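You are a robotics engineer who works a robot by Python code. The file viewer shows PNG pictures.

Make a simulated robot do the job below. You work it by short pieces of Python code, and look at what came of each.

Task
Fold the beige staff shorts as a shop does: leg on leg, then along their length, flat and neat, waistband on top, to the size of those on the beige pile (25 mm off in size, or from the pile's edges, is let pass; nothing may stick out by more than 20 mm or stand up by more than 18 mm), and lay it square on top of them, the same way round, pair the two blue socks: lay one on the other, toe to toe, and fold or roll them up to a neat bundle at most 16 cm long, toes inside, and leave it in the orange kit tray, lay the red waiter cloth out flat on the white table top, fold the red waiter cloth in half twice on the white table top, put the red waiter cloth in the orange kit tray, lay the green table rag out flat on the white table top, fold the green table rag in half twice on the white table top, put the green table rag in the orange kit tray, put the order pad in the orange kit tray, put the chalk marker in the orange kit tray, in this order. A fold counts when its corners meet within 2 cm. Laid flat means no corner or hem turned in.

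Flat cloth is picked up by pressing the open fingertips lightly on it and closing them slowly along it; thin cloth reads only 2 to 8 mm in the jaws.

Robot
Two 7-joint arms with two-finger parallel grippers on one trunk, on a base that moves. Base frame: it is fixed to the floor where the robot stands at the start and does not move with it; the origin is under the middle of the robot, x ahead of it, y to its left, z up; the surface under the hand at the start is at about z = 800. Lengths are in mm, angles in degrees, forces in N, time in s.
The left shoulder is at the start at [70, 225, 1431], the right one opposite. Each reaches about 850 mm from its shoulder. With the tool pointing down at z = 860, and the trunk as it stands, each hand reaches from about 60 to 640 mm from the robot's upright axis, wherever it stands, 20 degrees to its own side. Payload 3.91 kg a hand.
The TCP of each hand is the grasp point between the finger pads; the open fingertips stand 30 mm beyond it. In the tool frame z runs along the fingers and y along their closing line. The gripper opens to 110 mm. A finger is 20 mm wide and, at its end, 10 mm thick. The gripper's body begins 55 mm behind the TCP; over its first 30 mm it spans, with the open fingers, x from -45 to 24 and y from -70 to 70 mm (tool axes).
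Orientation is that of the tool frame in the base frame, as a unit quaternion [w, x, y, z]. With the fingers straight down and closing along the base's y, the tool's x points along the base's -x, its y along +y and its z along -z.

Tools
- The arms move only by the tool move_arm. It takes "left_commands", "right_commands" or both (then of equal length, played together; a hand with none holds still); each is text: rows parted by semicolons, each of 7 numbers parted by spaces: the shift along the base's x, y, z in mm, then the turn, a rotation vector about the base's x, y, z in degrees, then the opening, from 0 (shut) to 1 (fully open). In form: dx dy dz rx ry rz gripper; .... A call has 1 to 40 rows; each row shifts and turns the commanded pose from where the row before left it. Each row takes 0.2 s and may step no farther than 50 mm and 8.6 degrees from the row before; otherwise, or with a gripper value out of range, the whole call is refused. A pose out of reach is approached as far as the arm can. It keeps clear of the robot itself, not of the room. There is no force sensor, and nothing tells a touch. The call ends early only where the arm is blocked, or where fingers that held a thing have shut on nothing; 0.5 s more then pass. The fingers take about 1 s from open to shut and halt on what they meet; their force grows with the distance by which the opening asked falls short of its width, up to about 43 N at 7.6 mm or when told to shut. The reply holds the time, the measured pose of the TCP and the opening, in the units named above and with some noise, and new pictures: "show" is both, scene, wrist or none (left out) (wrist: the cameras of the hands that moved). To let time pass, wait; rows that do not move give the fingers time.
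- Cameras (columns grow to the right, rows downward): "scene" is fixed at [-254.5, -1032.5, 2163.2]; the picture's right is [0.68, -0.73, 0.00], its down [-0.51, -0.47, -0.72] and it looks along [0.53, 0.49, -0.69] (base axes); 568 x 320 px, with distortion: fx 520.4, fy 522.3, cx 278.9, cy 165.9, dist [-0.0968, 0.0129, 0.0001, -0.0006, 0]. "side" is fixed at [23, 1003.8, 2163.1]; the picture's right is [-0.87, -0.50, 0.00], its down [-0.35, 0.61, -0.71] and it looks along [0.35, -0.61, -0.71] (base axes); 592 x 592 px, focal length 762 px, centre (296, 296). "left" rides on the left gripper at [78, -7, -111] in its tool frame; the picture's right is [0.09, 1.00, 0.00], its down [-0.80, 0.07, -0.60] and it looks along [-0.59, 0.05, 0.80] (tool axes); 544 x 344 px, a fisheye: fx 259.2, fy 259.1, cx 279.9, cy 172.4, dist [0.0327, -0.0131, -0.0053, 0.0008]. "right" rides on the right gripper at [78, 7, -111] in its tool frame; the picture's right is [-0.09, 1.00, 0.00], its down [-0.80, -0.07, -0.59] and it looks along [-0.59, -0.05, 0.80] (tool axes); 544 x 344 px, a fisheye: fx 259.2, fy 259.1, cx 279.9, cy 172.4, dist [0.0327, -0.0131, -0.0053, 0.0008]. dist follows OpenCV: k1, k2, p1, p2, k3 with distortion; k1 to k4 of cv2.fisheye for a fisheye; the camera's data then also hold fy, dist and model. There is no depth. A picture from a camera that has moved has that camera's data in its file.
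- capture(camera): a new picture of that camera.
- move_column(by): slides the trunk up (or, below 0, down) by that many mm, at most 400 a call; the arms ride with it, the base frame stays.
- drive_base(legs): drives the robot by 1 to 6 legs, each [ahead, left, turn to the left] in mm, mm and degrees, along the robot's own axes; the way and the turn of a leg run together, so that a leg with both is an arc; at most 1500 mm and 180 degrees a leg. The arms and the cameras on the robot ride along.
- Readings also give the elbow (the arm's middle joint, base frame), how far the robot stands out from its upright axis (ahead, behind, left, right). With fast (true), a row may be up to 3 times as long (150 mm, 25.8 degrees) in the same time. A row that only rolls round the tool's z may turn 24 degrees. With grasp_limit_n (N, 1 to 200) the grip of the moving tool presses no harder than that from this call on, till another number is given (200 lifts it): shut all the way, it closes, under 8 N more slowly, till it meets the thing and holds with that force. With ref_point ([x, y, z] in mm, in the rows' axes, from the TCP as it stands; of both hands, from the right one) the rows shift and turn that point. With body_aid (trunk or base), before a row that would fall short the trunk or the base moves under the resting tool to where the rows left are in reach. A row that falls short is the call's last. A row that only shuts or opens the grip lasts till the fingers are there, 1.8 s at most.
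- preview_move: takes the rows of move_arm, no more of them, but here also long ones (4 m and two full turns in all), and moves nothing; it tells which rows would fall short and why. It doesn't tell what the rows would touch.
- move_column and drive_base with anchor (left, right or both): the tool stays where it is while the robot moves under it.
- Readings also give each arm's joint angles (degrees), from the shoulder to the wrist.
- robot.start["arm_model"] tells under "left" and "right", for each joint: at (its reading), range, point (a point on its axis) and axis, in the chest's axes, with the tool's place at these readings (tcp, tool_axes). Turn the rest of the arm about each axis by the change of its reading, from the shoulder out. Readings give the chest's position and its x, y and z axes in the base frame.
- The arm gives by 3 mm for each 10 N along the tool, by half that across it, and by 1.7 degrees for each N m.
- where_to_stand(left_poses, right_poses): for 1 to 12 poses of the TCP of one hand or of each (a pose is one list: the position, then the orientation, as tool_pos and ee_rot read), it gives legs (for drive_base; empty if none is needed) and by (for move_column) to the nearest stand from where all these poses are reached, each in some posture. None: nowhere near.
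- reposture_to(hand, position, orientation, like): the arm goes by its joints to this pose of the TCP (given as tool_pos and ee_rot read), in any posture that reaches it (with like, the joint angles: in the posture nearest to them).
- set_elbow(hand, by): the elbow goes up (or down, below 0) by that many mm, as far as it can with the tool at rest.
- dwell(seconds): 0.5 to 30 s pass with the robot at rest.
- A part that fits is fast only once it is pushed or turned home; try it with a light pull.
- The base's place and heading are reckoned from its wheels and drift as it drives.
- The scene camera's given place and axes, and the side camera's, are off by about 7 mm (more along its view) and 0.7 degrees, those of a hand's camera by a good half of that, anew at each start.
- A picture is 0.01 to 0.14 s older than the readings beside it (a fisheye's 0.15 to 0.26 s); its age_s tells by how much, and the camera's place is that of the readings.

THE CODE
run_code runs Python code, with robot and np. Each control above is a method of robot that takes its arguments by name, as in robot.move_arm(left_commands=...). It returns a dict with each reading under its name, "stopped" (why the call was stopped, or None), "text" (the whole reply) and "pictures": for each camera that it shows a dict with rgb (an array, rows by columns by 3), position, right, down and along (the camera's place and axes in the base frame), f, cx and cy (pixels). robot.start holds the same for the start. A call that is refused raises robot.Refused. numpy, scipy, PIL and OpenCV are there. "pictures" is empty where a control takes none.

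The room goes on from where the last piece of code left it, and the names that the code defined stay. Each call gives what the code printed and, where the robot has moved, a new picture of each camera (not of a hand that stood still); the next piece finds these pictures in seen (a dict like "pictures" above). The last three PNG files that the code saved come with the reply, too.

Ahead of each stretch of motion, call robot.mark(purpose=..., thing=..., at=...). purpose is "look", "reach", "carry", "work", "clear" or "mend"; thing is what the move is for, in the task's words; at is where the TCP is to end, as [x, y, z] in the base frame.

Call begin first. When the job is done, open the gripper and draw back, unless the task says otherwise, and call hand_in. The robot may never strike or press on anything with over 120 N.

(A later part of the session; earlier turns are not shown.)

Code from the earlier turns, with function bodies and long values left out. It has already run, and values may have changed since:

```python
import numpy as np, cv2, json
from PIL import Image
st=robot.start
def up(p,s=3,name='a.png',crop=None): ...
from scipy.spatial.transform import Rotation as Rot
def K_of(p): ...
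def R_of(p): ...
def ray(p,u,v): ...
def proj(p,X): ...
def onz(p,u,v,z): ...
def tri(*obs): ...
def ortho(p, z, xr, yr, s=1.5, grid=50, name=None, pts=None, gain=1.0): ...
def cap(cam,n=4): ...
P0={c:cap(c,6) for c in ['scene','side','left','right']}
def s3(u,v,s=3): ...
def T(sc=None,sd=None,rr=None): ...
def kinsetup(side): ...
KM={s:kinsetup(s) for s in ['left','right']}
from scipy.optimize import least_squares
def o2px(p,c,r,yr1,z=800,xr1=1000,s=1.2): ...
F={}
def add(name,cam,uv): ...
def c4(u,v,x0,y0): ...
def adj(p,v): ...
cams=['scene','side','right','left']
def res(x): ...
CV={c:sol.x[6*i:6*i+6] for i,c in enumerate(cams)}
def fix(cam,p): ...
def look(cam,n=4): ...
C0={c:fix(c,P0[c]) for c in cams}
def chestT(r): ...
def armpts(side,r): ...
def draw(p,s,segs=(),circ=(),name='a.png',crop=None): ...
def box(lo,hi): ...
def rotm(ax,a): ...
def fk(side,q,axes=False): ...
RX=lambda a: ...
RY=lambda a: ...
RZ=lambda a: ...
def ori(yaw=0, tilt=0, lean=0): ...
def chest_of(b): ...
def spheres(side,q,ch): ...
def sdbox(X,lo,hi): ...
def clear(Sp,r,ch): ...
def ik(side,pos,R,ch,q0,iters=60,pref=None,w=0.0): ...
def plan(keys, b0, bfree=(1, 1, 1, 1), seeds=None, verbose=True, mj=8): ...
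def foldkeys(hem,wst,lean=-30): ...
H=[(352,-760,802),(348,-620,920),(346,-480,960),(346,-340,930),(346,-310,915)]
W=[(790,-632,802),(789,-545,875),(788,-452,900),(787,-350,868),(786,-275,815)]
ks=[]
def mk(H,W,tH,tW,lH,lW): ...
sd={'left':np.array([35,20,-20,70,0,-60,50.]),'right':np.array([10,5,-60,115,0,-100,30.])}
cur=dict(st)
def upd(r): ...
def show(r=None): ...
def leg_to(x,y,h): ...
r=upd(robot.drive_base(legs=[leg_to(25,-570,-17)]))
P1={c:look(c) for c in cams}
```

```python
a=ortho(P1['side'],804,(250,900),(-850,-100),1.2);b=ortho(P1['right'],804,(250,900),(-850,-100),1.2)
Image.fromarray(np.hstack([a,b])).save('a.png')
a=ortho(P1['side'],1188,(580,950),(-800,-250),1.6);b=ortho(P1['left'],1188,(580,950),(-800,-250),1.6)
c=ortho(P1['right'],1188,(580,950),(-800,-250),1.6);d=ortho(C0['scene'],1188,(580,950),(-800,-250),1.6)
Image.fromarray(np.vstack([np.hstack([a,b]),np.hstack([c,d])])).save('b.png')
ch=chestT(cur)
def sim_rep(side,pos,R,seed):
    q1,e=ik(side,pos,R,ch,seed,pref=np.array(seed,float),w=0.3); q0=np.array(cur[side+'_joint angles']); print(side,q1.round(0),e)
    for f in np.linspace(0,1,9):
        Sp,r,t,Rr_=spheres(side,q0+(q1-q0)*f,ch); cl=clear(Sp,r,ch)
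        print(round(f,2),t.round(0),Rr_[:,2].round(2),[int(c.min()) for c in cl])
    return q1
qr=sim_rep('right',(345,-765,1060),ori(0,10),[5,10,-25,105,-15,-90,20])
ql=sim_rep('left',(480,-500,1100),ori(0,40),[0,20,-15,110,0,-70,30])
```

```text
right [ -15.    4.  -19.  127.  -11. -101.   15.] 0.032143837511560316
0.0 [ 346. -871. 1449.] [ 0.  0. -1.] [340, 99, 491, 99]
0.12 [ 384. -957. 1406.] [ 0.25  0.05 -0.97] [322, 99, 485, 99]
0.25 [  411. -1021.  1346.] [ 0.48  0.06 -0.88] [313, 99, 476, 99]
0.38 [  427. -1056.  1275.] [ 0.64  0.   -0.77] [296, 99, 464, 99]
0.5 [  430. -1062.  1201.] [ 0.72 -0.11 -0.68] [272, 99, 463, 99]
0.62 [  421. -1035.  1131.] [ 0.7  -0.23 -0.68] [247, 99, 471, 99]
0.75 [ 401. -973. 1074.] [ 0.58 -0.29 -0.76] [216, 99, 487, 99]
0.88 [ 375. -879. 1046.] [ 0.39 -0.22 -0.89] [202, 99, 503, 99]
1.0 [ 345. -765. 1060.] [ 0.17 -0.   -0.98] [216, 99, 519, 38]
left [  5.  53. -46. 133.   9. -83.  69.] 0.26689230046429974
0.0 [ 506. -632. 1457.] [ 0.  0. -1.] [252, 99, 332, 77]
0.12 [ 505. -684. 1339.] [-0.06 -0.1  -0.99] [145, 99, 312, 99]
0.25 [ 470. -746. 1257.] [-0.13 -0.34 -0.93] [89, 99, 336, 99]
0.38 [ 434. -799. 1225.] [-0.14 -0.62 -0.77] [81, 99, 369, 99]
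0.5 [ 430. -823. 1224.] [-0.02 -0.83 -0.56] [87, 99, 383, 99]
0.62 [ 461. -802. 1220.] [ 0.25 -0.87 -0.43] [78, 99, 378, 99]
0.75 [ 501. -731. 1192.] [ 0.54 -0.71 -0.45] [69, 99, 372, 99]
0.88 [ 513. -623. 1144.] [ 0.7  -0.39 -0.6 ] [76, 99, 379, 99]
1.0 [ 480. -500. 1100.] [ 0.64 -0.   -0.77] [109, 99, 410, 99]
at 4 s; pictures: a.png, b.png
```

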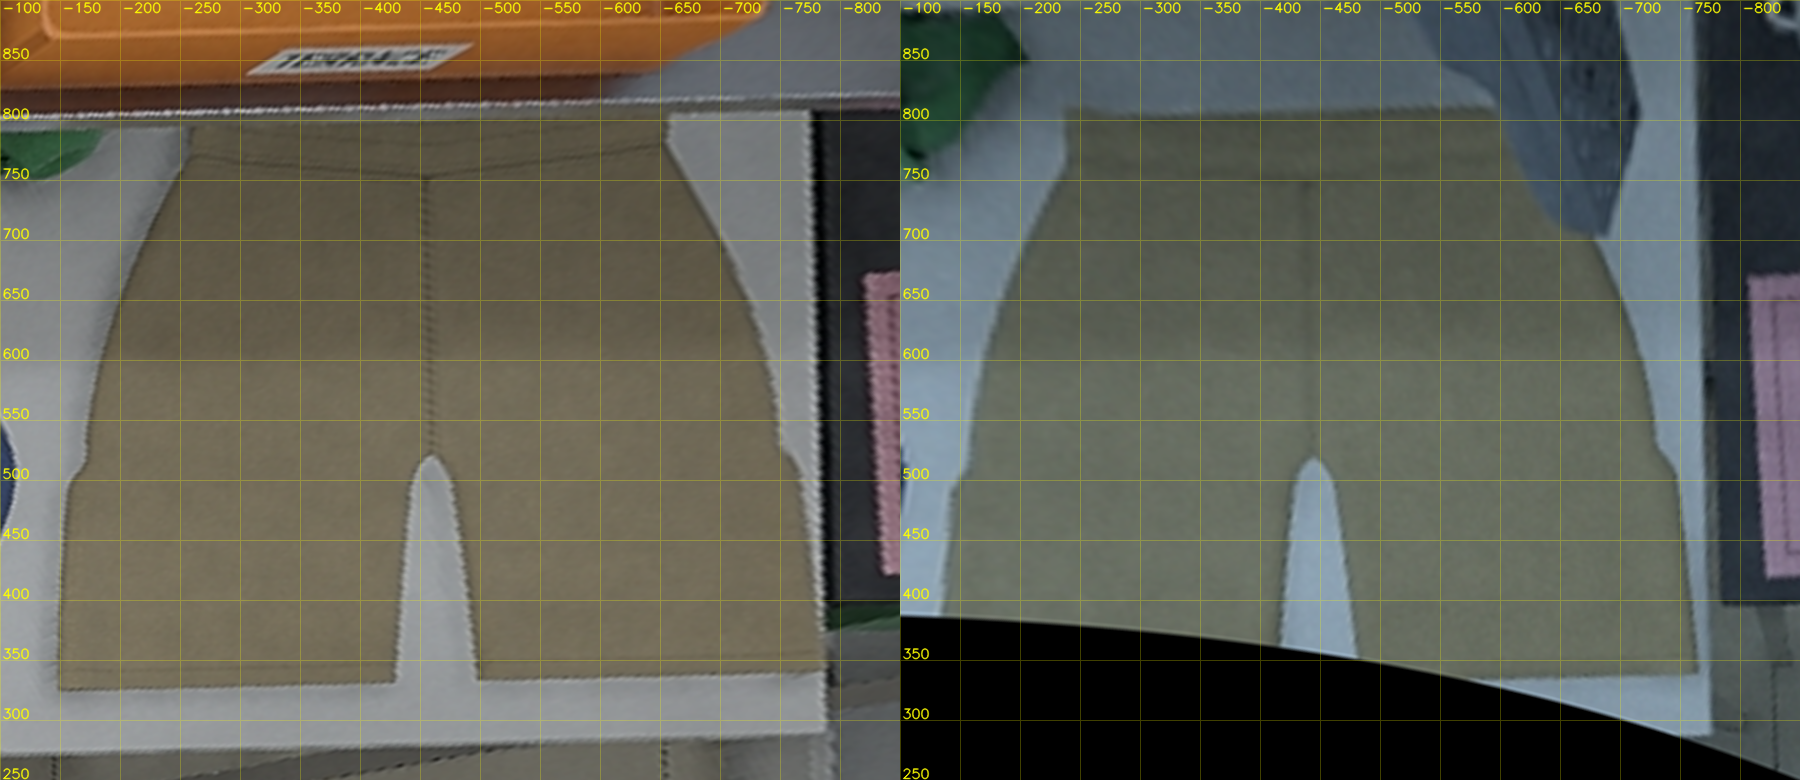

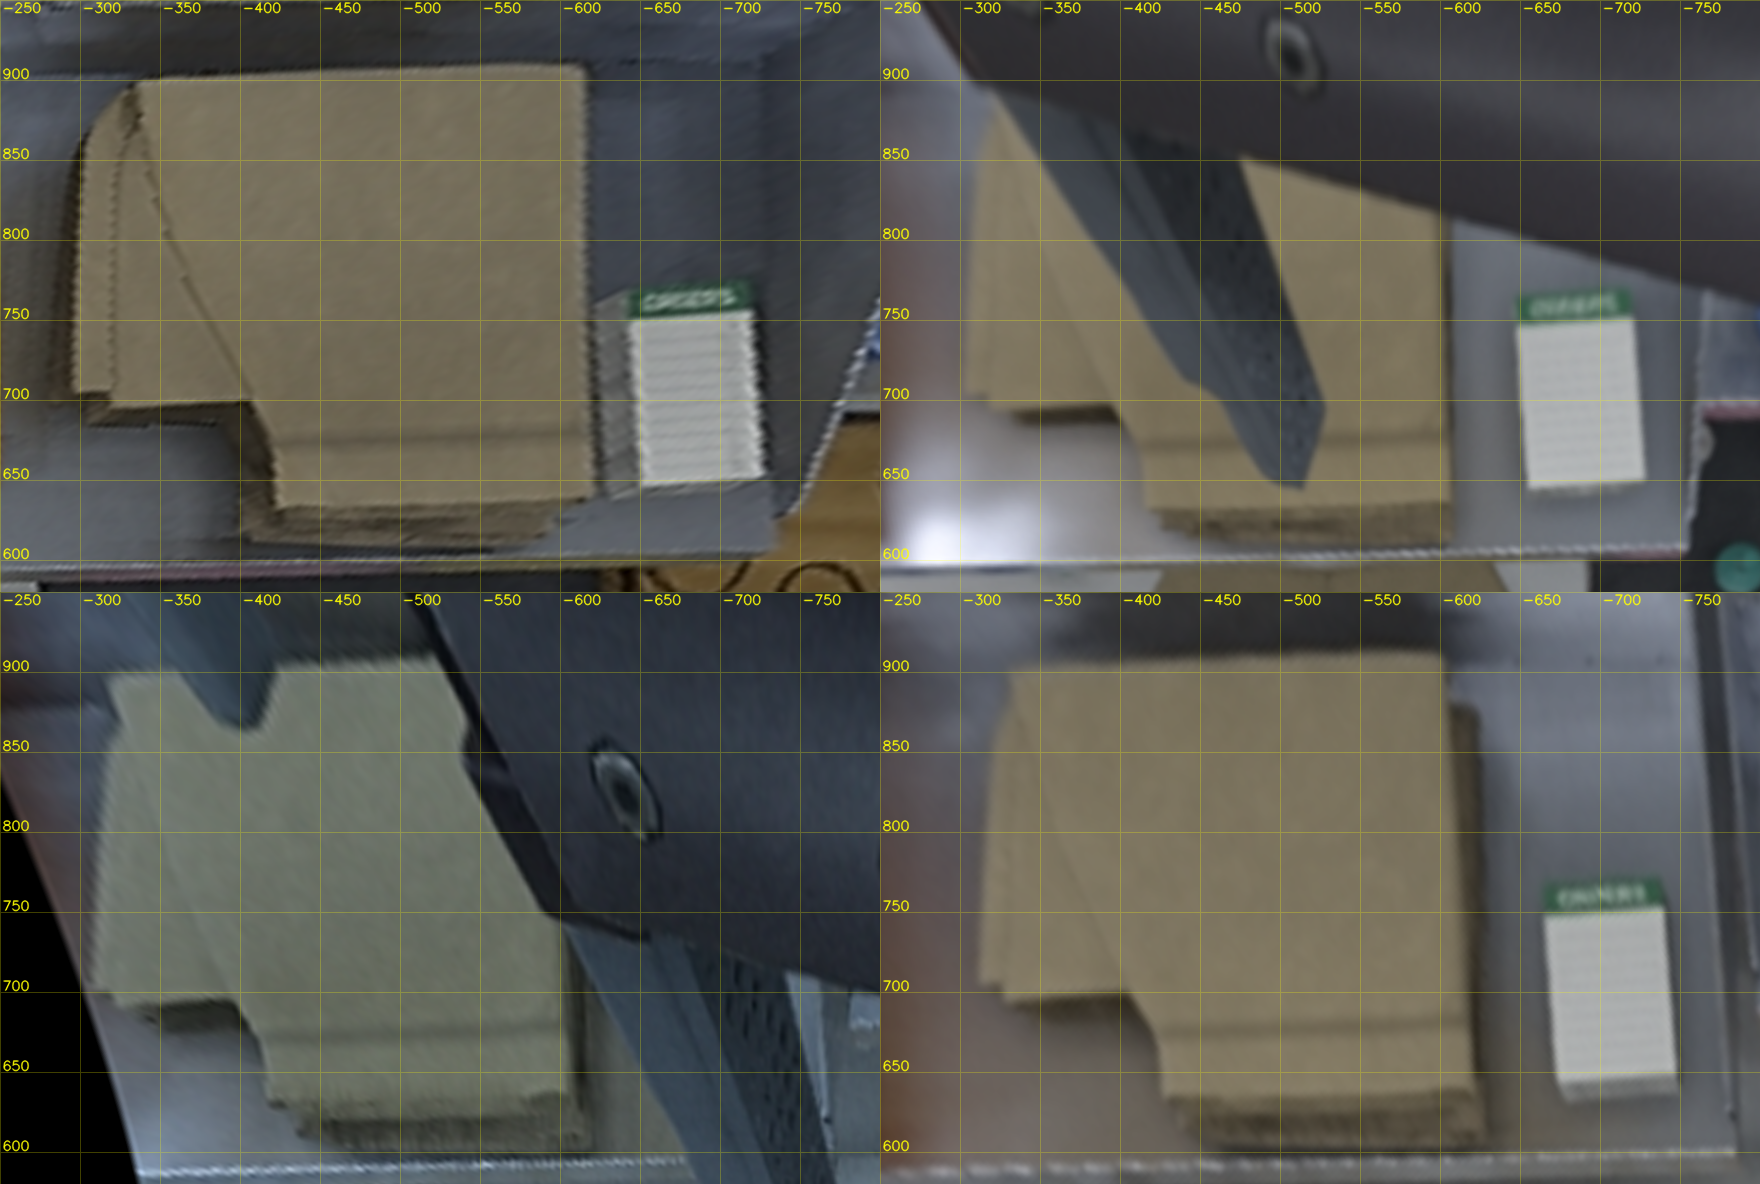

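```python
def unfix(cam,p):
    q=dict(p); Rc=Rot.from_rotvec(CV[cam][3:]).as_matrix().T@R_of(p); q['right'],q['down'],q['along']=Rc
    q['position']=np.array(p['position'])-Rc.T@CV[cam][:3]; return q
VIEW={c:(c,P0[c],None) for c in cams}
VIEW['left1']=('left',unfix('left',P1['left']),0); VIEW['right1']=('right',unfix('right',P1['right']),0)
for v,p,d in [('side',P1['side'],dict(hRo=(826,673),k1=(863,273),k2=(884,572))),('right1',P1['right'],dict(cr=(414,457),wc=(408,182),wL=(164,106),hRo=(798,673),k1=(847,275),k2=(867,577)))]:
    for n,(c,r) in d.items(): add(n,v,o2px(p,c,r,-100,804,900,1.2))
for v,p,d in [('side',P1['side'],dict(p1=(583,64),p2=(137,84),p3=(110,409),p4=(277,509),p5=(596,498),pad1=(630,320),pad2=(752,311),pad3=(765,478),pad4=(641,487))),
 ('left1',P1['left'],dict(p3=(108,409),p4=(268,508),p5=(572,500),pad1=(637,325),pad2=(754,318),pad3=(765,480),pad4=(649,489))),
 ('right1',P1['right'],dict(p2=(110,83),p3=(112,413),p4=(269,513),p5=(573,501))),
 ('scene',C0['scene'],dict(pad4=(677,490),pad3=(797,482)))]:
    for n,(c,r) in d.items(): add(n,v,o2px(p,c,r,-250,1188,950,1.6))
add('cr','left1',s3(1033,78)); add('k1','left1',s3(699,288)); add('k2','left1',s3(620,57)); add('k1','right',s3(369,429)); add('k2','right',s3(291,243)); add('k1','scene',s3(1310,886))
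add('s1r','left1',s3(1416,221)); add('s1l','left1',s3(1456,191)); add('s2r','left1',s3(1496,218));add('s1r','right1',s3(1572,231))
STANDS=[np.array(cur['robot x, y, heading'][:2]+[0.])]
def drifted(p,d,c):
    q=dict(p); Rz=RZ(d[2]); q['position']=Rz@(np.array(p['position'])-c)+c+np.array([d[0],d[1],0])
    for k in('right','down','along'): q[k]=Rz@np.array(p[k])
    return q
def BA():
    global CV,DR,XW
    names=[n for n in F if len(F[n])>1]; ns=len(STANDS)
    X0=np.array([tri(*[(VIEW[v][1],*uv) for v,uv in F[n].items()])[0] for n in names])
    flat=[i for i,n in enumerate(names) if n[0] in 'shcw' and n!='sh1']
    def res(x):
        cv=dict(zip(cams,x[:24].reshape(4,6))); zt=x[24]; dr=x[25:25+3*ns].reshape(-1,3); X=x[25+3*ns:].reshape(-1,3); r=[]; Q={}
        for v,(c,p,k) in VIEW.items():
            Q[v]=adj(p,cv[c])
            if k is not None: Q[v]=drifted(Q[v],dr[k],STANDS[k])
        for i,n in enumerate(names):
            w=0.5 if i in flat or n[0] in 'gk' else 1.0
            for v,uv in F[n].items(): r+=list((proj(Q[v],X[i])-uv)/w)
        for i in flat: r.append((X[i,2]-zt)/1.5)
        for i,c in enumerate(cams):
            sp=np.array([4,4,7]) if i<2 else np.array([2.3,2.3,3.5]); sr=np.radians(0.45 if i<2 else 0.27)
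            r+=list(cv[c][:3]/sp)+list(cv[c][3:]/sr)
        r.append((zt-803)/6); r+=list((dr/np.array([20,20,1.])).ravel())
        return np.array(r)
    sol=least_squares(res,np.r_[np.zeros(24),803,np.zeros(3*ns),X0.ravel()],loss='soft_l1',x_scale='jac')
    CV={c:sol.x[6*i:6*i+6] for i,c in enumerate(cams)}; DR=sol.x[25:25+3*ns].reshape(-1,3)
    for c in cams: print(c,CV[c][:3].round(1),np.degrees(CV[c][3:]).round(2))
    print('zt',sol.x[24],'rms',np.sqrt(np.mean(sol.fun**2)),'drift',DR.round(2))
    XW=dict(zip(names,sol.x[25+3*ns:].reshape(-1,3)))
BA()
DRIFT=[DR[0],STANDS[0]]
def w2r(X):
    d,c=DRIFT; return RZ(-d[2])@(np.array(X,float)-c-np.array([d[0],d[1],0]))+c
def torobot(p):
    q=dict(p); q['position']=w2r(p['position'])
    for k in('right','down','along'): q[k]=RZ(-DRIFT[0][2])@np.array(p[k])
    return q
for n,X in XW.items(): print(n,X.round(1),w2r(X).round(1))
print('wR',w2r(onz(fix('scene',P0['scene']),*F['wR']['scene'],805)))
```

```text
scene [2.3 0.7 3.2] [ 0.62  0.07 -0.26]
side [ 0.9 -2.2 -1.6] [ 0.16 -0.47 -0.19]
right [-0.9 -2.6 -0.5] [-0.17 -0.07  0.01]
left [1.8 1.4 1.5] [ 0.12 -0.31 -0.35]
zt 806.5644122450575 rms 0.47957573755033767 drift [[  1.01 -13.23   0.04]]
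s2l [656.8 211.5 806.8] [656.4 224.3 806.8]
s2r [697.2 144.6 806.6] [696.7 157.3 806.6]
s1l [661.   67.4 806.6] [660.5  80.1 806.6]
s1r [7.004e+02 7.000e-01 8.070e+02] [699.8  13.4 807. ]
s2t [289.9 150.8 806. ] [289.4 163.9 806. ]
s2tl [309.8 191.5 806.1] [309.4 204.5 806.1]
s1t [2.930e+02 3.000e-01 8.059e+02] [292.4  13.4 805.9]
s1tl [313.6  41.7 805.8] [313.   54.7 805.8]
hLo [ 324.4 -141.6  808.8] [ 323.7 -128.6  808.8]
hLi [ 331.8 -424.8  806.2] [ 330.9 -411.8  806.2]
hRi [ 332.9 -494.1  806.2] [ 332.  -481.   806.2]
cr [ 520.6 -455.5  805.3] [ 519.7 -442.6  805.3]
wc [ 750.5 -450.4  806.6] [ 749.6 -437.7  806.6]
wL [ 812.8 -253.2  807.9] [ 812.  -240.5  807.9]
g1 [610.3 341.3 801.7] [610.  354.2 801.7]
g2 [350.7 339.8 800.7] [350.3 352.8 800.7]
g3 [608.6 600.8 801.5] [608.4 613.6 801.5]
hRo [ 340.  -778.1  808.1] [ 338.9 -765.1  808.1]
g4 [348.6 599.9 800.8] [348.4 612.9 800.8]
p1 [ 904.6 -603.9 1194.7] [ 903.6 -591.2 1194.7]
p2 [ 897.1 -332.7 1190.5] [ 896.3 -320.  1190.5]
p3 [ 698.6 -324.5 1183.8] [ 697.8 -311.7 1183.8]
p4 [ 634.8 -426.2 1185.1] [ 633.9 -413.4 1185.1]
p5 [ 639.2 -619.4 1188.4] [ 638.1 -606.6 1188.4]
pad1 [ 757.8 -660.3 1177. ] [ 756.8 -647.6 1177. ]
pad2 [ 762.4 -735.7 1178.4] [ 761.3 -723.  1178.4]
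pad3 [ 657.6 -743.4 1177.8] [ 656.4 -730.6 1177.8]
t1 [ 910.6 -199.9 1215.6] [ 909.8 -187.3 1215.6]
t2 [ 625.  -206.  1217.6] [ 624.2 -193.2 1217.6]
t3 [ 616.3  206.  1216.6] [ 615.9  218.8 1216.6]
sh1 [ 595.7  223.1 1161.1] [ 595.3  235.9 1161.1]
k1 [ 672.8 -818.8  802.6] [ 671.7 -806.   802.6]
k2 [ 422.5 -833.1  803.7] [ 421.3 -820.2  803.7]
pad4 [ 652.7 -668.3 1176.7] [ 651.7 -655.5 1176.7]
wR [ 819.40601709 -632.25566164  805.        ]
at 4 s; pictures: none, as the robot has not moved
```

```python
import itertools
def rep_eval(side,pos,R,seed):
    q1,e=ik(side,pos,R,ch,seed,pref=np.array(seed,float),w=0.3); q0=np.array(cur[side+'_joint angles'])
    if e>1: return None
    rng=KM[side][5]; mar=min((q1-rng[:,0]).min(),(rng[:,1]-q1).min())
    a=np.array(cur[side+'_tool_pos']); d=np.array(pos)-a; dev=0; cm=999
    for f in np.linspace(0,1,11):
        Sp,r,t,_=spheres(side,q0+(q1-q0)*f,ch); cl=clear(Sp,r,ch); u=np.clip((t-a)@d/(d@d),0,1)
        dev=max(dev,np.linalg.norm(t-a-u*d)); cm=min(cm,cl[0].min())
    return int(dev),int(cm),int(mar),pos,q1.round(0).tolist()
out=[]
for x,y,z,t in itertools.product((420,480),(-480,-560,-620),(1080,1160),(40,55)):
    for sd_ in ([0,20,-15,110,0,-70,30],[15,40,-55,110,0,-70,80],[-20,10,-10,120,0,-50,30]):
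        o=rep_eval('left',(x,y,z),ori(0,t),sd_)
        if o and o[2]>8: out.append(o+(t,))
for o in sorted(out)[:8]: print(o)
out=[]
for x,y,z,t in itertools.product((340,),(-760,-820),(1040,1100),(10,25)):
    for sd_ in ([5,10,-25,105,-15,-90,20],[0,30,-40,110,-30,-80,60],[-15,40,-20,110,-50,-80,70]):
        o=rep_eval('right',(x,y,z),ori(0,t),sd_)
        if o and o[2]>8: out.append(o+(t,))
for o in sorted(out)[:8]: print(o)
```

```text
(140, -3, 20, (480, -560, 1080), [64.0, 44.0, -109.0, 124.0, -14.0, -91.0, 127.0], 55)
(144, 17, 13, (420, -560, 1080), [55.0, 41.0, -104.0, 128.0, -28.0, -102.0, 139.0], 55)
(147, 5, 19, (480, -620, 1080), [57.0, 34.0, -101.0, 116.0, -8.0, -95.0, 117.0], 55)
(147, 20, 10, (420, -620, 1080), [53.0, 31.0, -102.0, 121.0, -18.0, -104.0, 128.0], 55)
(148, 19, 10, (420, -620, 1080), [54.0, 30.0, -103.0, 121.0, -16.0, -104.0, 127.0], 55)
(153, 4, 20, (480, -620, 1080), [59.0, 34.0, -104.0, 116.0, -2.0, -95.0, 113.0], 55)
(172, 57, 12, (480, -620, 1160), [44.0, 36.0, -76.0, 125.0, -20.0, -102.0, 108.0], 55)
(173, 55, 13, (480, -620, 1160), [46.0, 36.0, -79.0, 125.0, -15.0, -102.0, 106.0], 55)
(188, 240, 13, (340, -820, 1040), [-28.0, 3.0, -4.0, 131.0, -23.0, -76.0, 13.0], 25)
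(203, 244, 15, (340, -820, 1040), [-20.0, 12.0, -1.0, 128.0, -62.0, -74.0, 55.0], 25)
(213, 244, 12, (340, -820, 1040), [-12.0, 27.0, -10.0, 127.0, -71.0, -68.0, 81.0], 25)
(219, 227, 13, (340, -760, 1040), [-20.0, 23.0, -27.0, 131.0, -9.0, -78.0, 29.0], 25)
(230, 240, 14, (340, -760, 1040), [-16.0, 24.0, -22.0, 130.0, -38.0, -77.0, 55.0], 25)
(239, 243, 15, (340, -760, 1040), [-13.0, 25.0, -22.0, 129.0, -52.0, -77.0, 70.0], 25)
(243, 218, 17, (340, -820, 1040), [-19.0, -1.0, -7.0, 126.0, -14.0, -97.0, 4.0], 10)
(243, 222, 16, (340, -820, 1040), [-18.0, -7.0, -1.0, 125.0, -30.0, -98.0, 12.0], 10)
at 4 s; pictures: none, as the robot has not moved
```

```python
def quat(R):
    x,y,z,w=Rot.from_matrix(R).as_quat(); return [float(w),float(x),float(y),float(z)]
def Rq(q): return Rot.from_quat([q[1],q[2],q[3],q[0]]).as_matrix()
o=rep_eval('left',(455,-590,1170),ori(0,55),[35,38,-65,125,-15,-97,95]); print(o)
robot.mark(purpose='reach',thing='beige staff shorts',at=[455,-590,1170])
r=upd(robot.reposture_to(hand='left',position=[455,-590,1170],orientation=quat(ori(0,55)),like=o[4])); show()
ch=chestT(cur)
o=rep_eval('right',(345,-790,1040),ori(0,22),[-15,10,-15,125,-20,-80,25]); print(o)
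robot.mark(purpose='reach',thing='beige staff shorts',at=[345,-790,1040])
r=upd(robot.reposture_to(hand='right',position=[345,-790,1040],orientation=quat(ori(0,22)),like=o[4])); show(); print(r['text'])
```

```text
(181, 58, 10, (455, -590, 1170), [41.0, 41.0, -75.0, 133.0, -21.0, -105.0, 110.0])
left [454.9, -590.1, 1169.8] w 110.0 q [42.0, 40.7, -76.5, 133.6, -20.2, -105.2, 109.4]
right [351.2, -871.3, 1447.6] w 110.0 q [-13.4, 146.4, 46.7, 109.7, -83.8, 57.3, 144.6]
base [26.7, -567.7, -16.0] chest [32.7, -567.7, 1430.3] t 9.3
(213, 229, 14, (345, -790, 1040), [-24.0, 8.0, -12.0, 129.0, -22.0, -81.0, 22.0])
Traceback (most recent call last):
  File "code16", line 11, in <module>
    r=upd(robot.reposture_to(hand='right',position=[345,-790,1040],orientation=quat(ori(0,22)),like=o[4])); show(); print(r['text'])
          ~~~~~~~~~~~~~~~~~~^^^^^^^^^^^^^^^^^^^^^^^^^^^^^^^^^^^^^^^^^^^^^^^^^^^^^^^^^^^^^^^^^^^^^^^^^^^^^
Refused: it found no way there; nothing moved
at 9 s; pictures: scene, left, side
```

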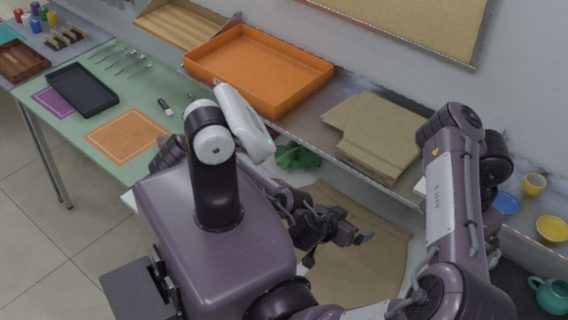

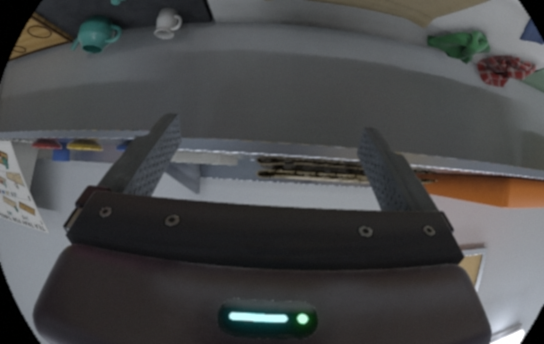

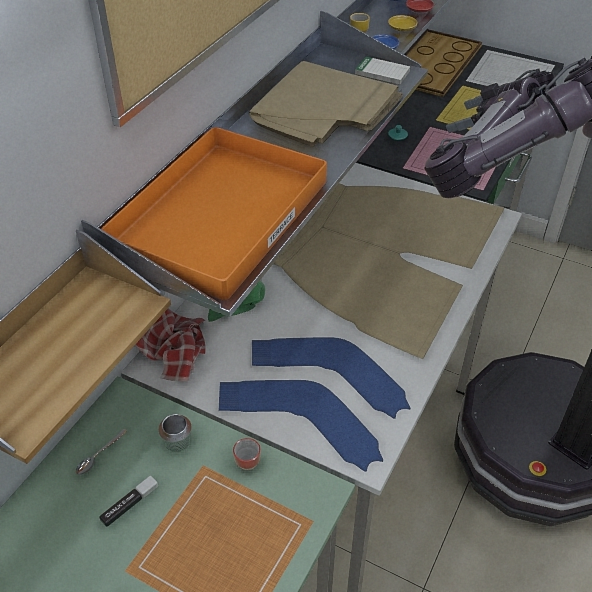

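```python
PL=look('left'); up(PL,3,'a.png')
out=[]
for x,y,z,t in itertools.product((350,400),(-820,-860),(1020,1060),(20,30)):
    for sd_ in ([-15,10,-15,125,-20,-80,25],[0,30,-40,110,-30,-80,60],[-15,20,-10,110,-50,-80,50]):
        o=rep_eval('right',(x,y,z),ori(0,t),sd_)
        if o and o[2]>8: out.append(o+(t,))
for o in sorted(out)[:24]: print(o)
```

```text
(173, 244, 18, (350, -860, 1020), [-24.0, 24.0, -1.0, 125.0, -44.0, -60.0, 47.0], 30)
(175, 238, 11, (350, -820, 1060), [-28.0, 4.0, -2.0, 133.0, -29.0, -73.0, 19.0], 30)
(175, 241, 14, (350, -860, 1060), [-11.0, 45.0, -10.0, 130.0, -60.0, -54.0, 83.0], 30)
(175, 244, 18, (350, -860, 1020), [-26.0, 5.0, 6.0, 125.0, -40.0, -65.0, 24.0], 30)
(176, 244, 18, (350, -860, 1020), [-15.0, 47.0, -16.0, 125.0, -41.0, -53.0, 69.0], 30)
(178, 241, 13, (350, -860, 1060), [-18.0, 15.0, 7.0, 129.0, -70.0, -65.0, 61.0], 30)
(182, 240, 16, (350, -820, 1020), [-28.0, 15.0, -8.0, 127.0, -22.0, -65.0, 23.0], 30)
(187, 240, 12, (350, -820, 1060), [-21.0, 16.0, -2.0, 131.0, -53.0, -70.0, 52.0], 30)
(188, 241, 17, (350, -820, 1020), [-22.0, 30.0, -13.0, 127.0, -32.0, -62.0, 47.0], 30)
(195, 240, 13, (350, -820, 1060), [-15.0, 30.0, -9.0, 131.0, -60.0, -65.0, 73.0], 30)
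(197, 240, 17, (350, -820, 1020), [-13.0, 44.0, -23.0, 127.0, -35.0, -59.0, 66.0], 30)
(201, 192, 14, (400, -860, 1060), [-16.0, -9.0, 8.0, 124.0, -35.0, -78.0, 9.0], 30)
(204, 195, 26, (400, -860, 1020), [-12.0, 20.0, -4.0, 117.0, -48.0, -63.0, 48.0], 30)
(205, 190, 18, (400, -820, 1060), [-17.0, 3.0, -5.0, 125.0, -27.0, -76.0, 18.0], 30)
(205, 195, 25, (400, -860, 1020), [-17.0, 3.0, 3.0, 118.0, -35.0, -69.0, 20.0], 30)
(206, 195, 26, (400, -860, 1020), [-5.0, 37.0, -17.0, 117.0, -49.0, -56.0, 68.0], 30)
(207, 192, 16, (400, -860, 1060), [-0.0, 36.0, -13.0, 121.0, -67.0, -58.0, 83.0], 30)
(208, 227, 10, (350, -860, 1060), [-20.0, -13.0, 8.0, 129.0, -25.0, -90.0, -4.0], 20)
(209, 192, 14, (400, -860, 1060), [-9.0, 6.0, 7.0, 120.0, -69.0, -72.0, 53.0], 30)
(209, 222, 13, (350, -820, 1060), [-22.0, -4.0, -3.0, 130.0, -23.0, -88.0, 8.0], 20)
(211, 194, 24, (400, -820, 1020), [-18.0, 11.0, -9.0, 120.0, -23.0, -69.0, 22.0], 30)
(211, 225, 14, (350, -820, 1060), [-21.0, -7.0, 1.0, 130.0, -37.0, -89.0, 16.0], 20)
(213, 230, 14, (350, -860, 1020), [-21.0, -9.0, 8.0, 124.0, -32.0, -82.0, 5.0], 20)
(215, 229, 19, (350, -820, 1020), [-23.0, 1.0, -3.0, 125.0, -27.0, -81.0, 15.0], 20)
at 9 s; pictures: a.png
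```

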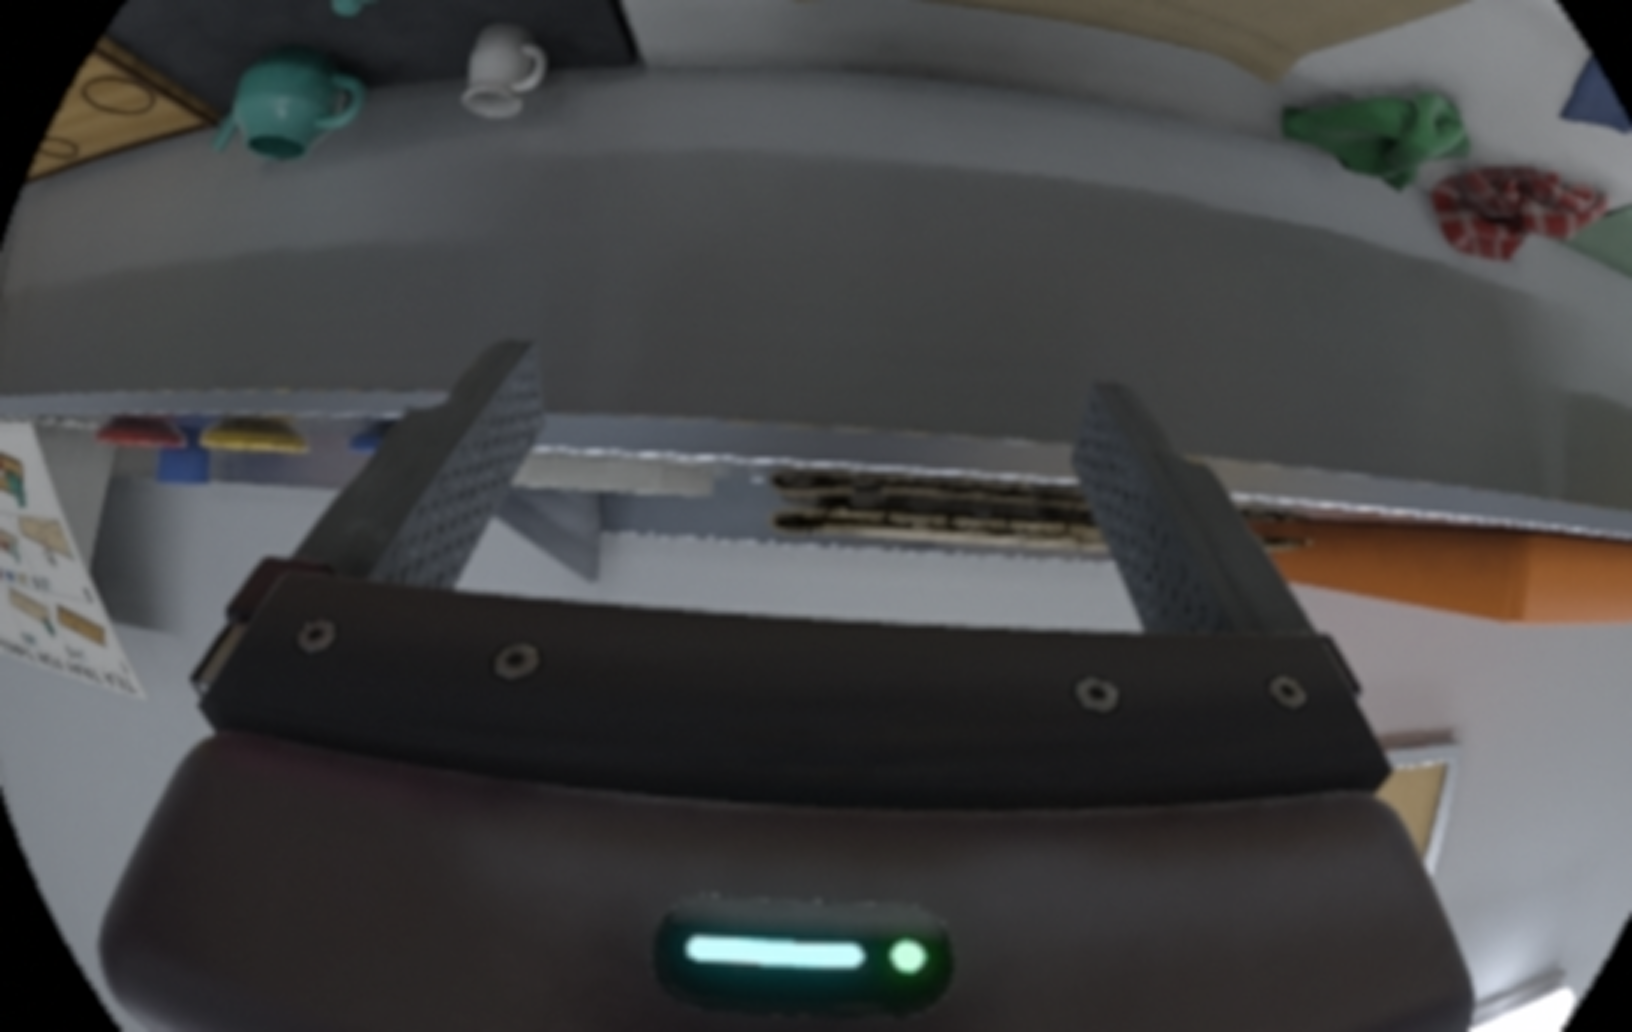

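```python
o=rep_eval('right',(350,-835,1050),ori(0,30),[-22,25,-10,128,-35,-62,48]); print(o)
robot.mark(purpose='reach',thing='beige staff shorts',at=[350,-835,1050])
r=upd(robot.reposture_to(hand='right',position=[350,-835,1050],orientation=quat(ori(0,30)),like=o[4])); show()
robot.mark(purpose='reach',thing='beige staff shorts',at=[350,-835,920])
r=upd(robot.move_column(by=-130)); show()
def report():
    ch=chestT(cur); sp={}
    for s in ['left','right']:
        Sp,r,t,R=spheres(s,cur[s+'_joint angles'],ch); sp[s]=(Sp,r)
        print(s,'shelf,table,wall,body',[int(c.min()) for c in clear(Sp,r,ch)],'elbow',cur[s+'_elbow'])
    (A,ra),(B,rb)=sp['left'],sp['right']; print('arms',int((np.linalg.norm(A[:,None]-B[None],axis=2)-ra[:,None]-rb[None]).min()))
report()
```

```text
(181, 241, 14, (350, -835, 1050), [-22.0, 18.0, -1.0, 130.0, -52.0, -67.0, 51.0])
Traceback (most recent call last):
  File "code18", line 4, in <module>
    r=upd(robot.reposture_to(hand='right',position=[350,-835,1050],orientation=quat(ori(0,30)),like=o[4])); show()
          ~~~~~~~~~~~~~~~~~~^^^^^^^^^^^^^^^^^^^^^^^^^^^^^^^^^^^^^^^^^^^^^^^^^^^^^^^^^^^^^^^^^^^^^^^^^^^^^
Refused: it found no way there; nothing moved
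at 9 s; pictures: scene, side
```

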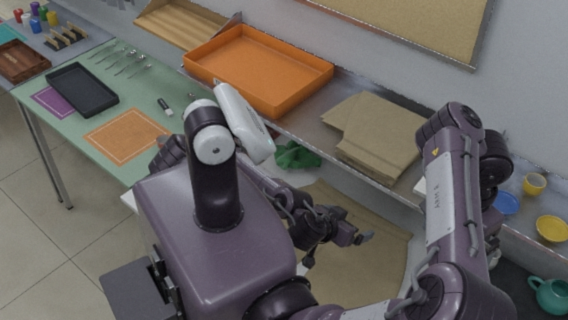

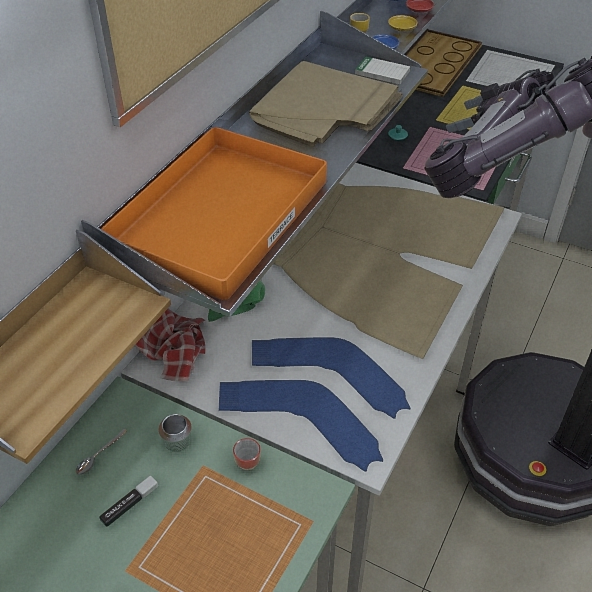

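```python
def rep_eval2(side,pos,R,seed):
    q1,e=ik(side,pos,R,ch,seed,pref=np.array(seed,float),w=0.3); q0=np.array(cur[side+'_joint angles'])
    if e>1: return None
    rng=KM[side][5]; mar=min((q1-rng[:,0]).min(),(rng[:,1]-q1).min())
    a=np.array(cur[side+'_tool_pos']); d=np.array(pos)-a; dev=0; dv2=0; zm=9999; bm=999
    for f in np.linspace(0,1,15):
        Sp,r,t,_=spheres(side,q0+(q1-q0)*f,ch); u=np.clip((t-a)@d/(d@d),0,1)
        dev=max(dev,np.linalg.norm(t-a-u*d)); dv2=max(dv2,np.linalg.norm(t-a-f*d)); zm=min(zm,t[2]); bm=min(bm,clear(Sp,r,ch)[3].min())
    return int(dev),int(dv2),int(pos[2]-zm),int(bm),int(mar),pos,q1.round(0).tolist()
out=[]
for x,y,z,t in itertools.product((330,380),(-800,-860,-920),(1020,1080),(30,45)):
    for sd_ in ([-15,10,-15,125,-20,-80,25],[0,50,-40,110,-30,-60,70],[10,70,-50,110,-50,-50,110]):
        o=rep_eval2('right',(x,y,z),ori(0,t),sd_)
        if o and o[4]>6: out.append(o+(t,))
for o in sorted(out)[:30]: print(o)
```

```text
(96, 100, 0, 99, 10, (330, -920, 1080), [-36.0, 18.0, 21.0, 133.0, -47.0, -40.0, 39.0], 45)
(114, 114, 0, 99, 19, (330, -920, 1020), [-38.0, 17.0, 14.0, 125.0, -34.0, -35.0, 25.0], 45)
(117, 121, 0, 99, 9, (330, -920, 1080), [-4.0, 93.0, -48.0, 135.0, 6.0, -32.0, 76.0], 45)
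(121, 124, 0, 99, 15, (330, -860, 1020), [-42.0, 17.0, 1.0, 129.0, -17.0, -39.0, 17.0], 45)
(122, 125, 0, 99, 16, (380, -920, 1080), [-24.0, 17.0, 15.0, 127.0, -49.0, -46.0, 39.0], 45)
(123, 126, 0, 99, 15, (380, -920, 1080), [-6.0, 79.0, -32.0, 129.0, -11.0, -34.0, 78.0], 45)
(128, 130, 0, 99, 18, (330, -920, 1020), [-14.0, 80.0, -42.0, 125.0, 10.0, -29.0, 64.0], 45)
(128, 132, 0, 99, 9, (330, -920, 1080), [6.0, 92.0, -56.0, 135.0, 6.0, -32.0, 76.0], 45)
(132, 137, 0, 99, 12, (380, -860, 1080), [-29.0, 14.0, 3.0, 132.0, -31.0, -52.0, 26.0], 45)
(138, 138, 0, 99, 25, (380, -920, 1020), [-27.0, 17.0, 9.0, 119.0, -34.0, -40.0, 26.0], 45)
(139, 140, 0, 99, 10, (330, -920, 1080), [2.0, 84.0, -30.0, 133.0, -40.0, -33.0, 99.0], 30)
(140, 144, 0, 56, 14, (330, -800, 1020), [-41.0, 19.0, -16.0, 130.0, 5.0, -41.0, 6.0], 45)
(142, 142, 0, 99, 23, (380, -920, 1020), [-10.0, 69.0, -34.0, 120.0, -4.0, -32.0, 64.0], 45)
(143, 145, 0, 99, 15, (380, -920, 1080), [9.0, 82.0, -48.0, 129.0, -9.0, -34.0, 80.0], 45)
(143, 145, 0, 99, 18, (330, -920, 1020), [-1.0, 82.0, -57.0, 125.0, 12.0, -30.0, 66.0], 45)
(145, 147, 0, 99, 15, (330, -860, 1020), [-16.0, 68.0, -42.0, 129.0, 14.0, -38.0, 52.0], 45)
(145, 147, 0, 99, 21, (380, -860, 1020), [-30.0, 17.0, -3.0, 123.0, -17.0, -44.0, 18.0], 45)
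(148, 150, 0, 99, 11, (380, -860, 1080), [-7.0, 67.0, -33.0, 132.0, -11.0, -46.0, 68.0], 45)
(151, 151, 0, 99, 18, (330, -920, 1020), [-6.0, 75.0, -32.0, 125.0, -29.0, -36.0, 84.0], 30)
(152, 155, 0, 66, 10, (380, -800, 1080), [-28.0, 23.0, -19.0, 133.0, 1.0, -56.0, 15.0], 45)
(155, 156, 0, 99, 10, (330, -920, 1080), [14.0, 85.0, -44.0, 133.0, -38.0, -33.0, 100.0], 30)
(157, 157, 0, 99, 21, (330, -920, 1020), [-24.0, 14.0, 17.0, 123.0, -61.0, -55.0, 43.0], 30)
(161, 162, 0, 99, 23, (380, -920, 1020), [6.0, 74.0, -53.0, 120.0, -0.0, -32.0, 69.0], 45)
(163, 164, 0, 99, 15, (330, -860, 1020), [-1.0, 73.0, -59.0, 129.0, 17.0, -39.0, 56.0], 45)
(164, 165, 0, 79, 15, (330, -860, 1020), [-31.0, 7.0, 7.0, 128.0, -40.0, -62.0, 26.0], 30)
(165, 165, 0, 99, 19, (380, -920, 1080), [7.0, 65.0, -24.0, 124.0, -57.0, -37.0, 96.0], 30)
(165, 166, 0, 70, 19, (380, -800, 1020), [-29.0, 20.0, -19.0, 124.0, 4.0, -46.0, 10.0], 45)
(166, 166, 0, 99, 20, (380, -860, 1020), [-8.0, 61.0, -40.0, 123.0, 1.0, -41.0, 55.0], 45)
(169, 169, 0, 99, 18, (330, -920, 1020), [9.0, 79.0, -49.0, 125.0, -26.0, -35.0, 87.0], 30)
(169, 170, 0, 99, 11, (380, -860, 1080), [10.0, 73.0, -52.0, 132.0, -8.0, -45.0, 74.0], 45)
at 9 s; pictures: none, as the robot has not moved
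```

```python
def report():
    ch=chestT(cur); sp={}
    for s in ['left','right']:
        Sp,r,t,R=spheres(s,cur[s+'_joint angles'],ch); sp[s]=(Sp,r)
        print(s,'shelf,table,wall,body',[int(c.min()) for c in clear(Sp,r,ch)],'elbow',cur[s+'_elbow'])
    (A,ra),(B,rb)=sp['left'],sp['right']; print('arms',int((np.linalg.norm(A[:,None]-B[None],axis=2)-ra[:,None]-rb[None]).min()))
ok=False
for pos,t,sd_ in [((365,-840,1060),45,[-25,30,-15,128,-10,-48,25]),((380,-900,1070),45,[-20,40,-15,128,-20,-45,45])]:
    o=rep_eval2('right',pos,ori(0,t),sd_); print(o)
    robot.mark(purpose='reach',thing='beige staff shorts',at=list(pos))
    try:
        r=upd(robot.reposture_to(hand='right',position=list(pos),orientation=quat(ori(0,t)),like=o[6])); ok=True; break
    except robot.Refused as e: print('refused',e)
if ok:
    show()
    robot.mark(purpose='reach',thing='beige staff shorts',at=[pos[0],pos[1],pos[2]-130])
    r=upd(robot.move_column(by=-130)); show(); report()
```

```text
(132, 136, 0, 99, 12, (365, -840, 1060), [-31.0, 31.0, -9.0, 132.0, -12.0, -48.0, 30.0])
refused it found no way there; nothing moved
(115, 118, 0, 99, 15, (380, -900, 1070), [-26.0, 45.0, -2.0, 128.0, -27.0, -41.0, 53.0])
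left [454.9, -590.8, 1170.2] w 110.0 q [42.0, 40.6, -76.4, 133.4, -20.2, -105.1, 109.3]
right [380.4, -900.6, 1069.0] w 110.0 q [-27.4, 44.2, -1.5, 128.8, -26.1, -41.1, 51.5]
base [26.7, -567.7, -16.0] chest [31.6, -567.9, 1430.8] t 13.4
left [454.5, -590.2, 1040.4] w 110.0 q [41.2, 40.5, -75.4, 133.5, -21.3, -105.2, 109.6]
right [381.3, -900.4, 940.4] w 110.0 q [-27.0, 44.2, -1.5, 128.8, -26.7, -41.3, 51.9]
base [26.7, -567.7, -16.0] chest [31.3, -567.7, 1300.4] t 15.5
left shelf,table,wall,body [161, 99, 444, 99] elbow [363.0, -240.0, 1123.1]
right shelf,table,wall,body [269, 99, 515, 99] elbow [-99.0, -981.0, 1099.0]
arms 165
at 15 s; pictures: scene, right, left, side
```

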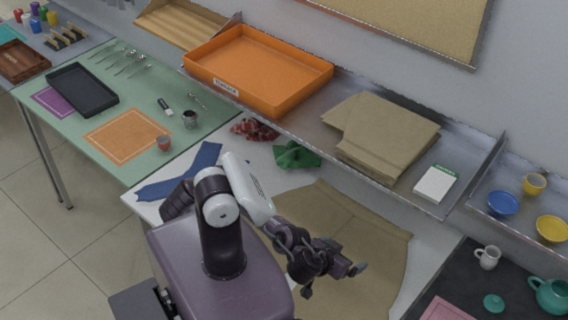

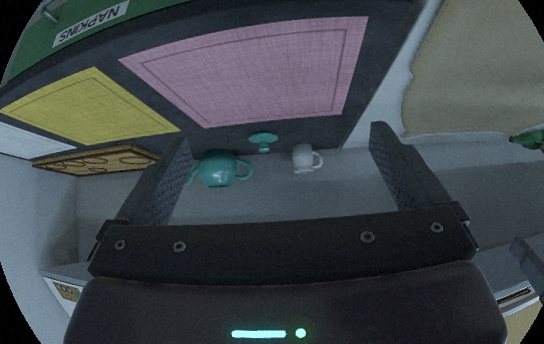

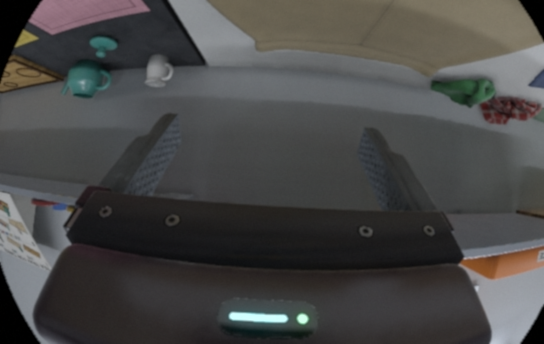

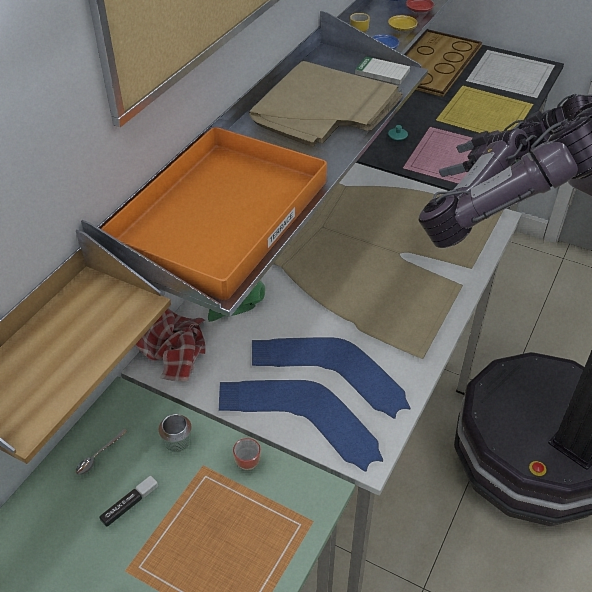

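```python
from scipy.interpolate import PchipInterpolator
from scipy.spatial.transform import Slerp, RotationSpline
CMD={}; OPEN={'left':1.0,'right':1.0}
def sync(sides=('left','right')):
    for s in sides: CMD[s]=(np.array(cur[s+'_tool_pos'],float),Rq(cur[s+'_ee_rot']))
sync()
def tipc(s): p,R=CMD[s]; return p+30*R[:,2]
def tipm(s): return np.array(cur[s+'_tool_pos'])+30*Rq(cur[s+'_ee_rot'])[:,2]
def mkpath(W,speed=40,rs=7,n=None,ease=True):
    # W: side -> list of (tip,R,open); None keeps the value before. All lists equally long.
    K={}
    for s,ws in W.items():
        t=[tipc(s)];R=[CMD[s][1]];g=[OPEN[s]]
        for w in ws:
            w=tuple(w)+(None,)*(3-len(w))
            t.append(t[-1] if w[0] is None else np.array(w[0],float)); R.append(R[-1] if w[1] is None else w[1]); g.append(g[-1] if w[2] is None else w[2])
        K[s]=(np.array(t),Rot.from_matrix(np.array(R)),np.array(g,float))
    m=len(next(iter(K.values()))[0]); sp=np.broadcast_to(speed,(m-1,)); d=np.zeros(m-1)
    for t,R,g in K.values():
        d=np.maximum(d,np.maximum(np.linalg.norm(np.diff(t,axis=0),axis=1)/sp,np.degrees((R[1:]*R[:-1].inv()).magnitude())/rs))
        d=np.maximum(d,abs(np.diff(g))/0.2)
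    d=np.maximum(d,0.5); u=np.r_[0,np.cumsum(d)]
    N=n or int(np.ceil(u[-1]+(1.5 if ease else 0)))
    while True:
        v=np.ones(N)
        if ease and N>3: v[0]=.55; v[-1]=.35; v[-2]=.75
        f=np.cumsum(v)/v.sum()*u[-1]; f[-1]=u[-1]; out={}; ok=True
        for s,(t,R,g) in K.items():
            T_=PchipInterpolator(u,t)(f) if m>2 else t[0]+(t[1]-t[0])*(f/u[-1])[:,None]
            Rs=Slerp(u,R)(f).as_matrix(); G=np.interp(f,u,g)
            P=T_-30*Rs[:,:,2]; out[s]=(P,Rs,G)
            dp=np.linalg.norm(np.diff(np.vstack([CMD[s][0],P]),axis=0),axis=1)
            Ra=Rot.from_matrix(np.concatenate([CMD[s][1][None],Rs])); dr=np.degrees((Ra[1:]*Ra[:-1].inv()).magnitude())
            if dp.max()>49.5 or dr.max()>8.5: ok=False
        if ok: return out
        N+=1
def rows_of(s,P,Rs,G,p0=None,R0_=None):
    p=CMD[s][0] if p0 is None else p0; R=CMD[s][1] if R0_ is None else R0_; rows=[]
    for a,b,g in zip(P,Rs,G):
        rows.append(' '.join('%.3f'%x for x in np.r_[a-p,np.degrees(Rot.from_matrix(b@R.T).as_rotvec()),np.clip(g,0,1)])); p,R=a,b
    return '; '.join(rows)
def simpath(path,every=0):
    ch=chestT(cur); q={s:np.array(cur[s+'_joint angles']) for s in('left','right')}; N=len(next(iter(path.values()))[0]); mn={s:np.full(4,999.) for s in path}; ar=999; em={s:0 for s in path}
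    for i in range(N):
        sp={}
        for s in q:
            if s in path:
                q[s],e=ik(s,path[s][0][i],path[s][1][i],ch,q[s]); em[s]=max(em[s],e)
            Sp,r,_,_=spheres(s,q[s],ch); sp[s]=(Sp,r)
            if s in path: mn[s]=np.minimum(mn[s],[c.min() for c in clear(Sp,r,ch)])
        (A,ra),(B,rb)=sp['left'],sp['right']; ar=min(ar,(np.linalg.norm(A[:,None]-B[None],axis=2)-ra[:,None]-rb[None]).min())
    print('sim N',N,'arms',int(ar),*[f"| {s} shelf,table,wall,body {mn[s].astype(int)} err {em[s]:.0f} q {q[s].round(0)}" for s in path])
def prev(path):
    r=robot.preview_move(**{s+'_commands':rows_of(s,*path[s]) for s in path}); print('preview:',r['text']); return r
def run(path,**kw):
    N=len(next(iter(path.values()))[0])
    for a in range(0,N,40):
        sub={s:tuple(x[a:a+40] for x in path[s]) for s in path}
        r=upd(robot.move_arm(**{s+'_commands':rows_of(s,*sub[s]) for s in sub},**kw))
        for s in sub: CMD[s]=(sub[s][0][-1].copy(),sub[s][1][-1].copy()); OPEN[s]=float(sub[s][2][-1])
        extra={k:v for k,v in r.items() if k not in st and k not in('pictures',)}
        if extra: print('EXTRA',extra)
        if r.get('stopped') or any(np.linalg.norm(np.array(cur[s+'_tool_pos'])-CMD[s][0])>12 for s in sub):
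            print('!!! off target',r['text']); sync(list(sub)); r['bad']=True; break
    for s in path: print(s,'tip',tipm(s).round(1),'err',(np.array(cur[s+'_tool_pos'])-CMD[s][0]).round(1),'w',cur[s+'_grip_width'],'q',np.round(cur[s+'_joint angles']).astype(int).tolist())
    return r
def go(speed=40,rs=7,n=None,ease=True,check=True,**W):
    kw={k:W.pop(k) for k in list(W) if k not in('left','right')}
    path=mkpath(W,speed,rs,n,ease)
    if check:
        r=robot.preview_move(**{s+'_commands':rows_of(s,*[x[:40] for x in path[s]]) for s in path})
        if 'fall short' in r['text'] and 'no row' not in r['text'].lower(): simpath(path); raise RuntimeError(r['text'])
    return run(path,**kw)
path=mkpath({'left':[((610,-600,930),ori(0,50),.7),((780,-606,850),ori(0,40),.42)],'right':[((385,-830,895),ori(0,28),.7),((358,-745,850),ori(0,8),.42)]})
simpath(path); prev(path)
```

```text
sim N 11 arms 137 | left shelf,table,wall,body [ 23  79 130  99] err 0 q [ 55.  18. -69.  51. -26. -47.  97.] | right shelf,table,wall,body [194  99 497  99] err 0 q [ 51.  34. -79. 110. -84. -40. 143.]
preview: every row is in reach
at 15 s; pictures: scene, side
```

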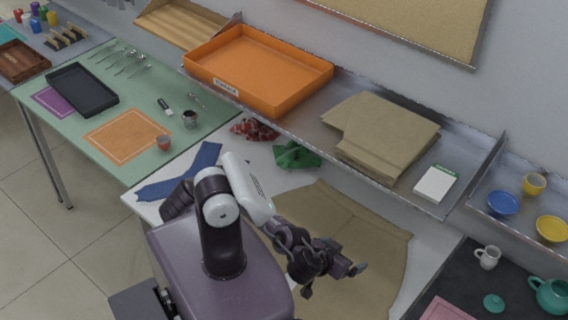

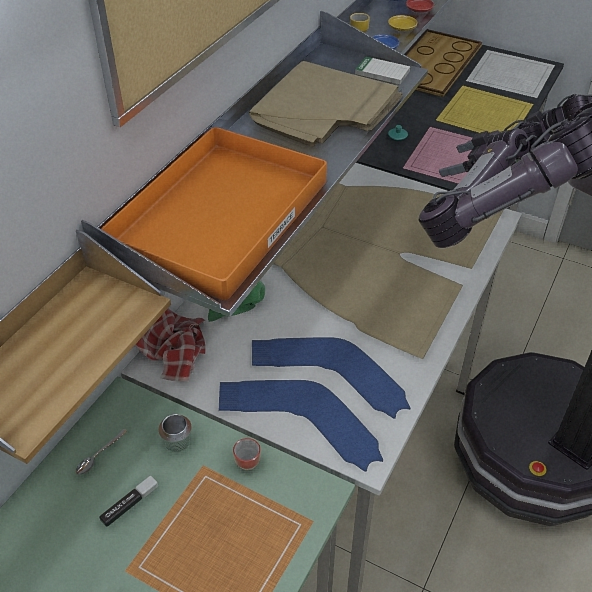

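```python
robot.mark(purpose='reach',thing='beige staff shorts',at=[760,-606,873])
r=upd(robot.set_elbow(hand='left',by=-90)); show(); report()
path=mkpath({'left':[((610,-600,925),ori(0,50),.7),((778,-606,850),ori(0,40),.42)],'right':[((385,-830,895),ori(0,28),.7),((358,-745,850),ori(0,8),.42)]})
simpath(path); prev(path)
```

```text
left [454.3, -590.7, 1040.0] w 110.0 q [16.4, 24.1, -44.6, 130.5, -68.1, -111.3, 127.0]
right [380.2, -901.2, 939.5] w 110.0 q [-27.2, 44.1, -1.6, 128.6, -26.2, -41.1, 51.5]
base [26.7, -567.7, -16.0] chest [30.7, -568.3, 1301.3] t 16.8
left shelf,table,wall,body [161, 99, 444, 99] elbow [276.0, -289.0, 1037.0]
right shelf,table,wall,body [270, 99, 515, 99] elbow [-100.0, -980.0, 1101.0]
arms 166
sim N 11 arms 135 | left shelf,table,wall,body [ -7  79 132  99] err 0 q [  72.   15. -104.   48.  -37.  -31.  133.] | right shelf,table,wall,body [194  99 497  99] err 0 q [ 51.  34. -79. 110. -84. -40. 143.]
preview: every row is in reach
at 17 s; pictures: scene, side
```

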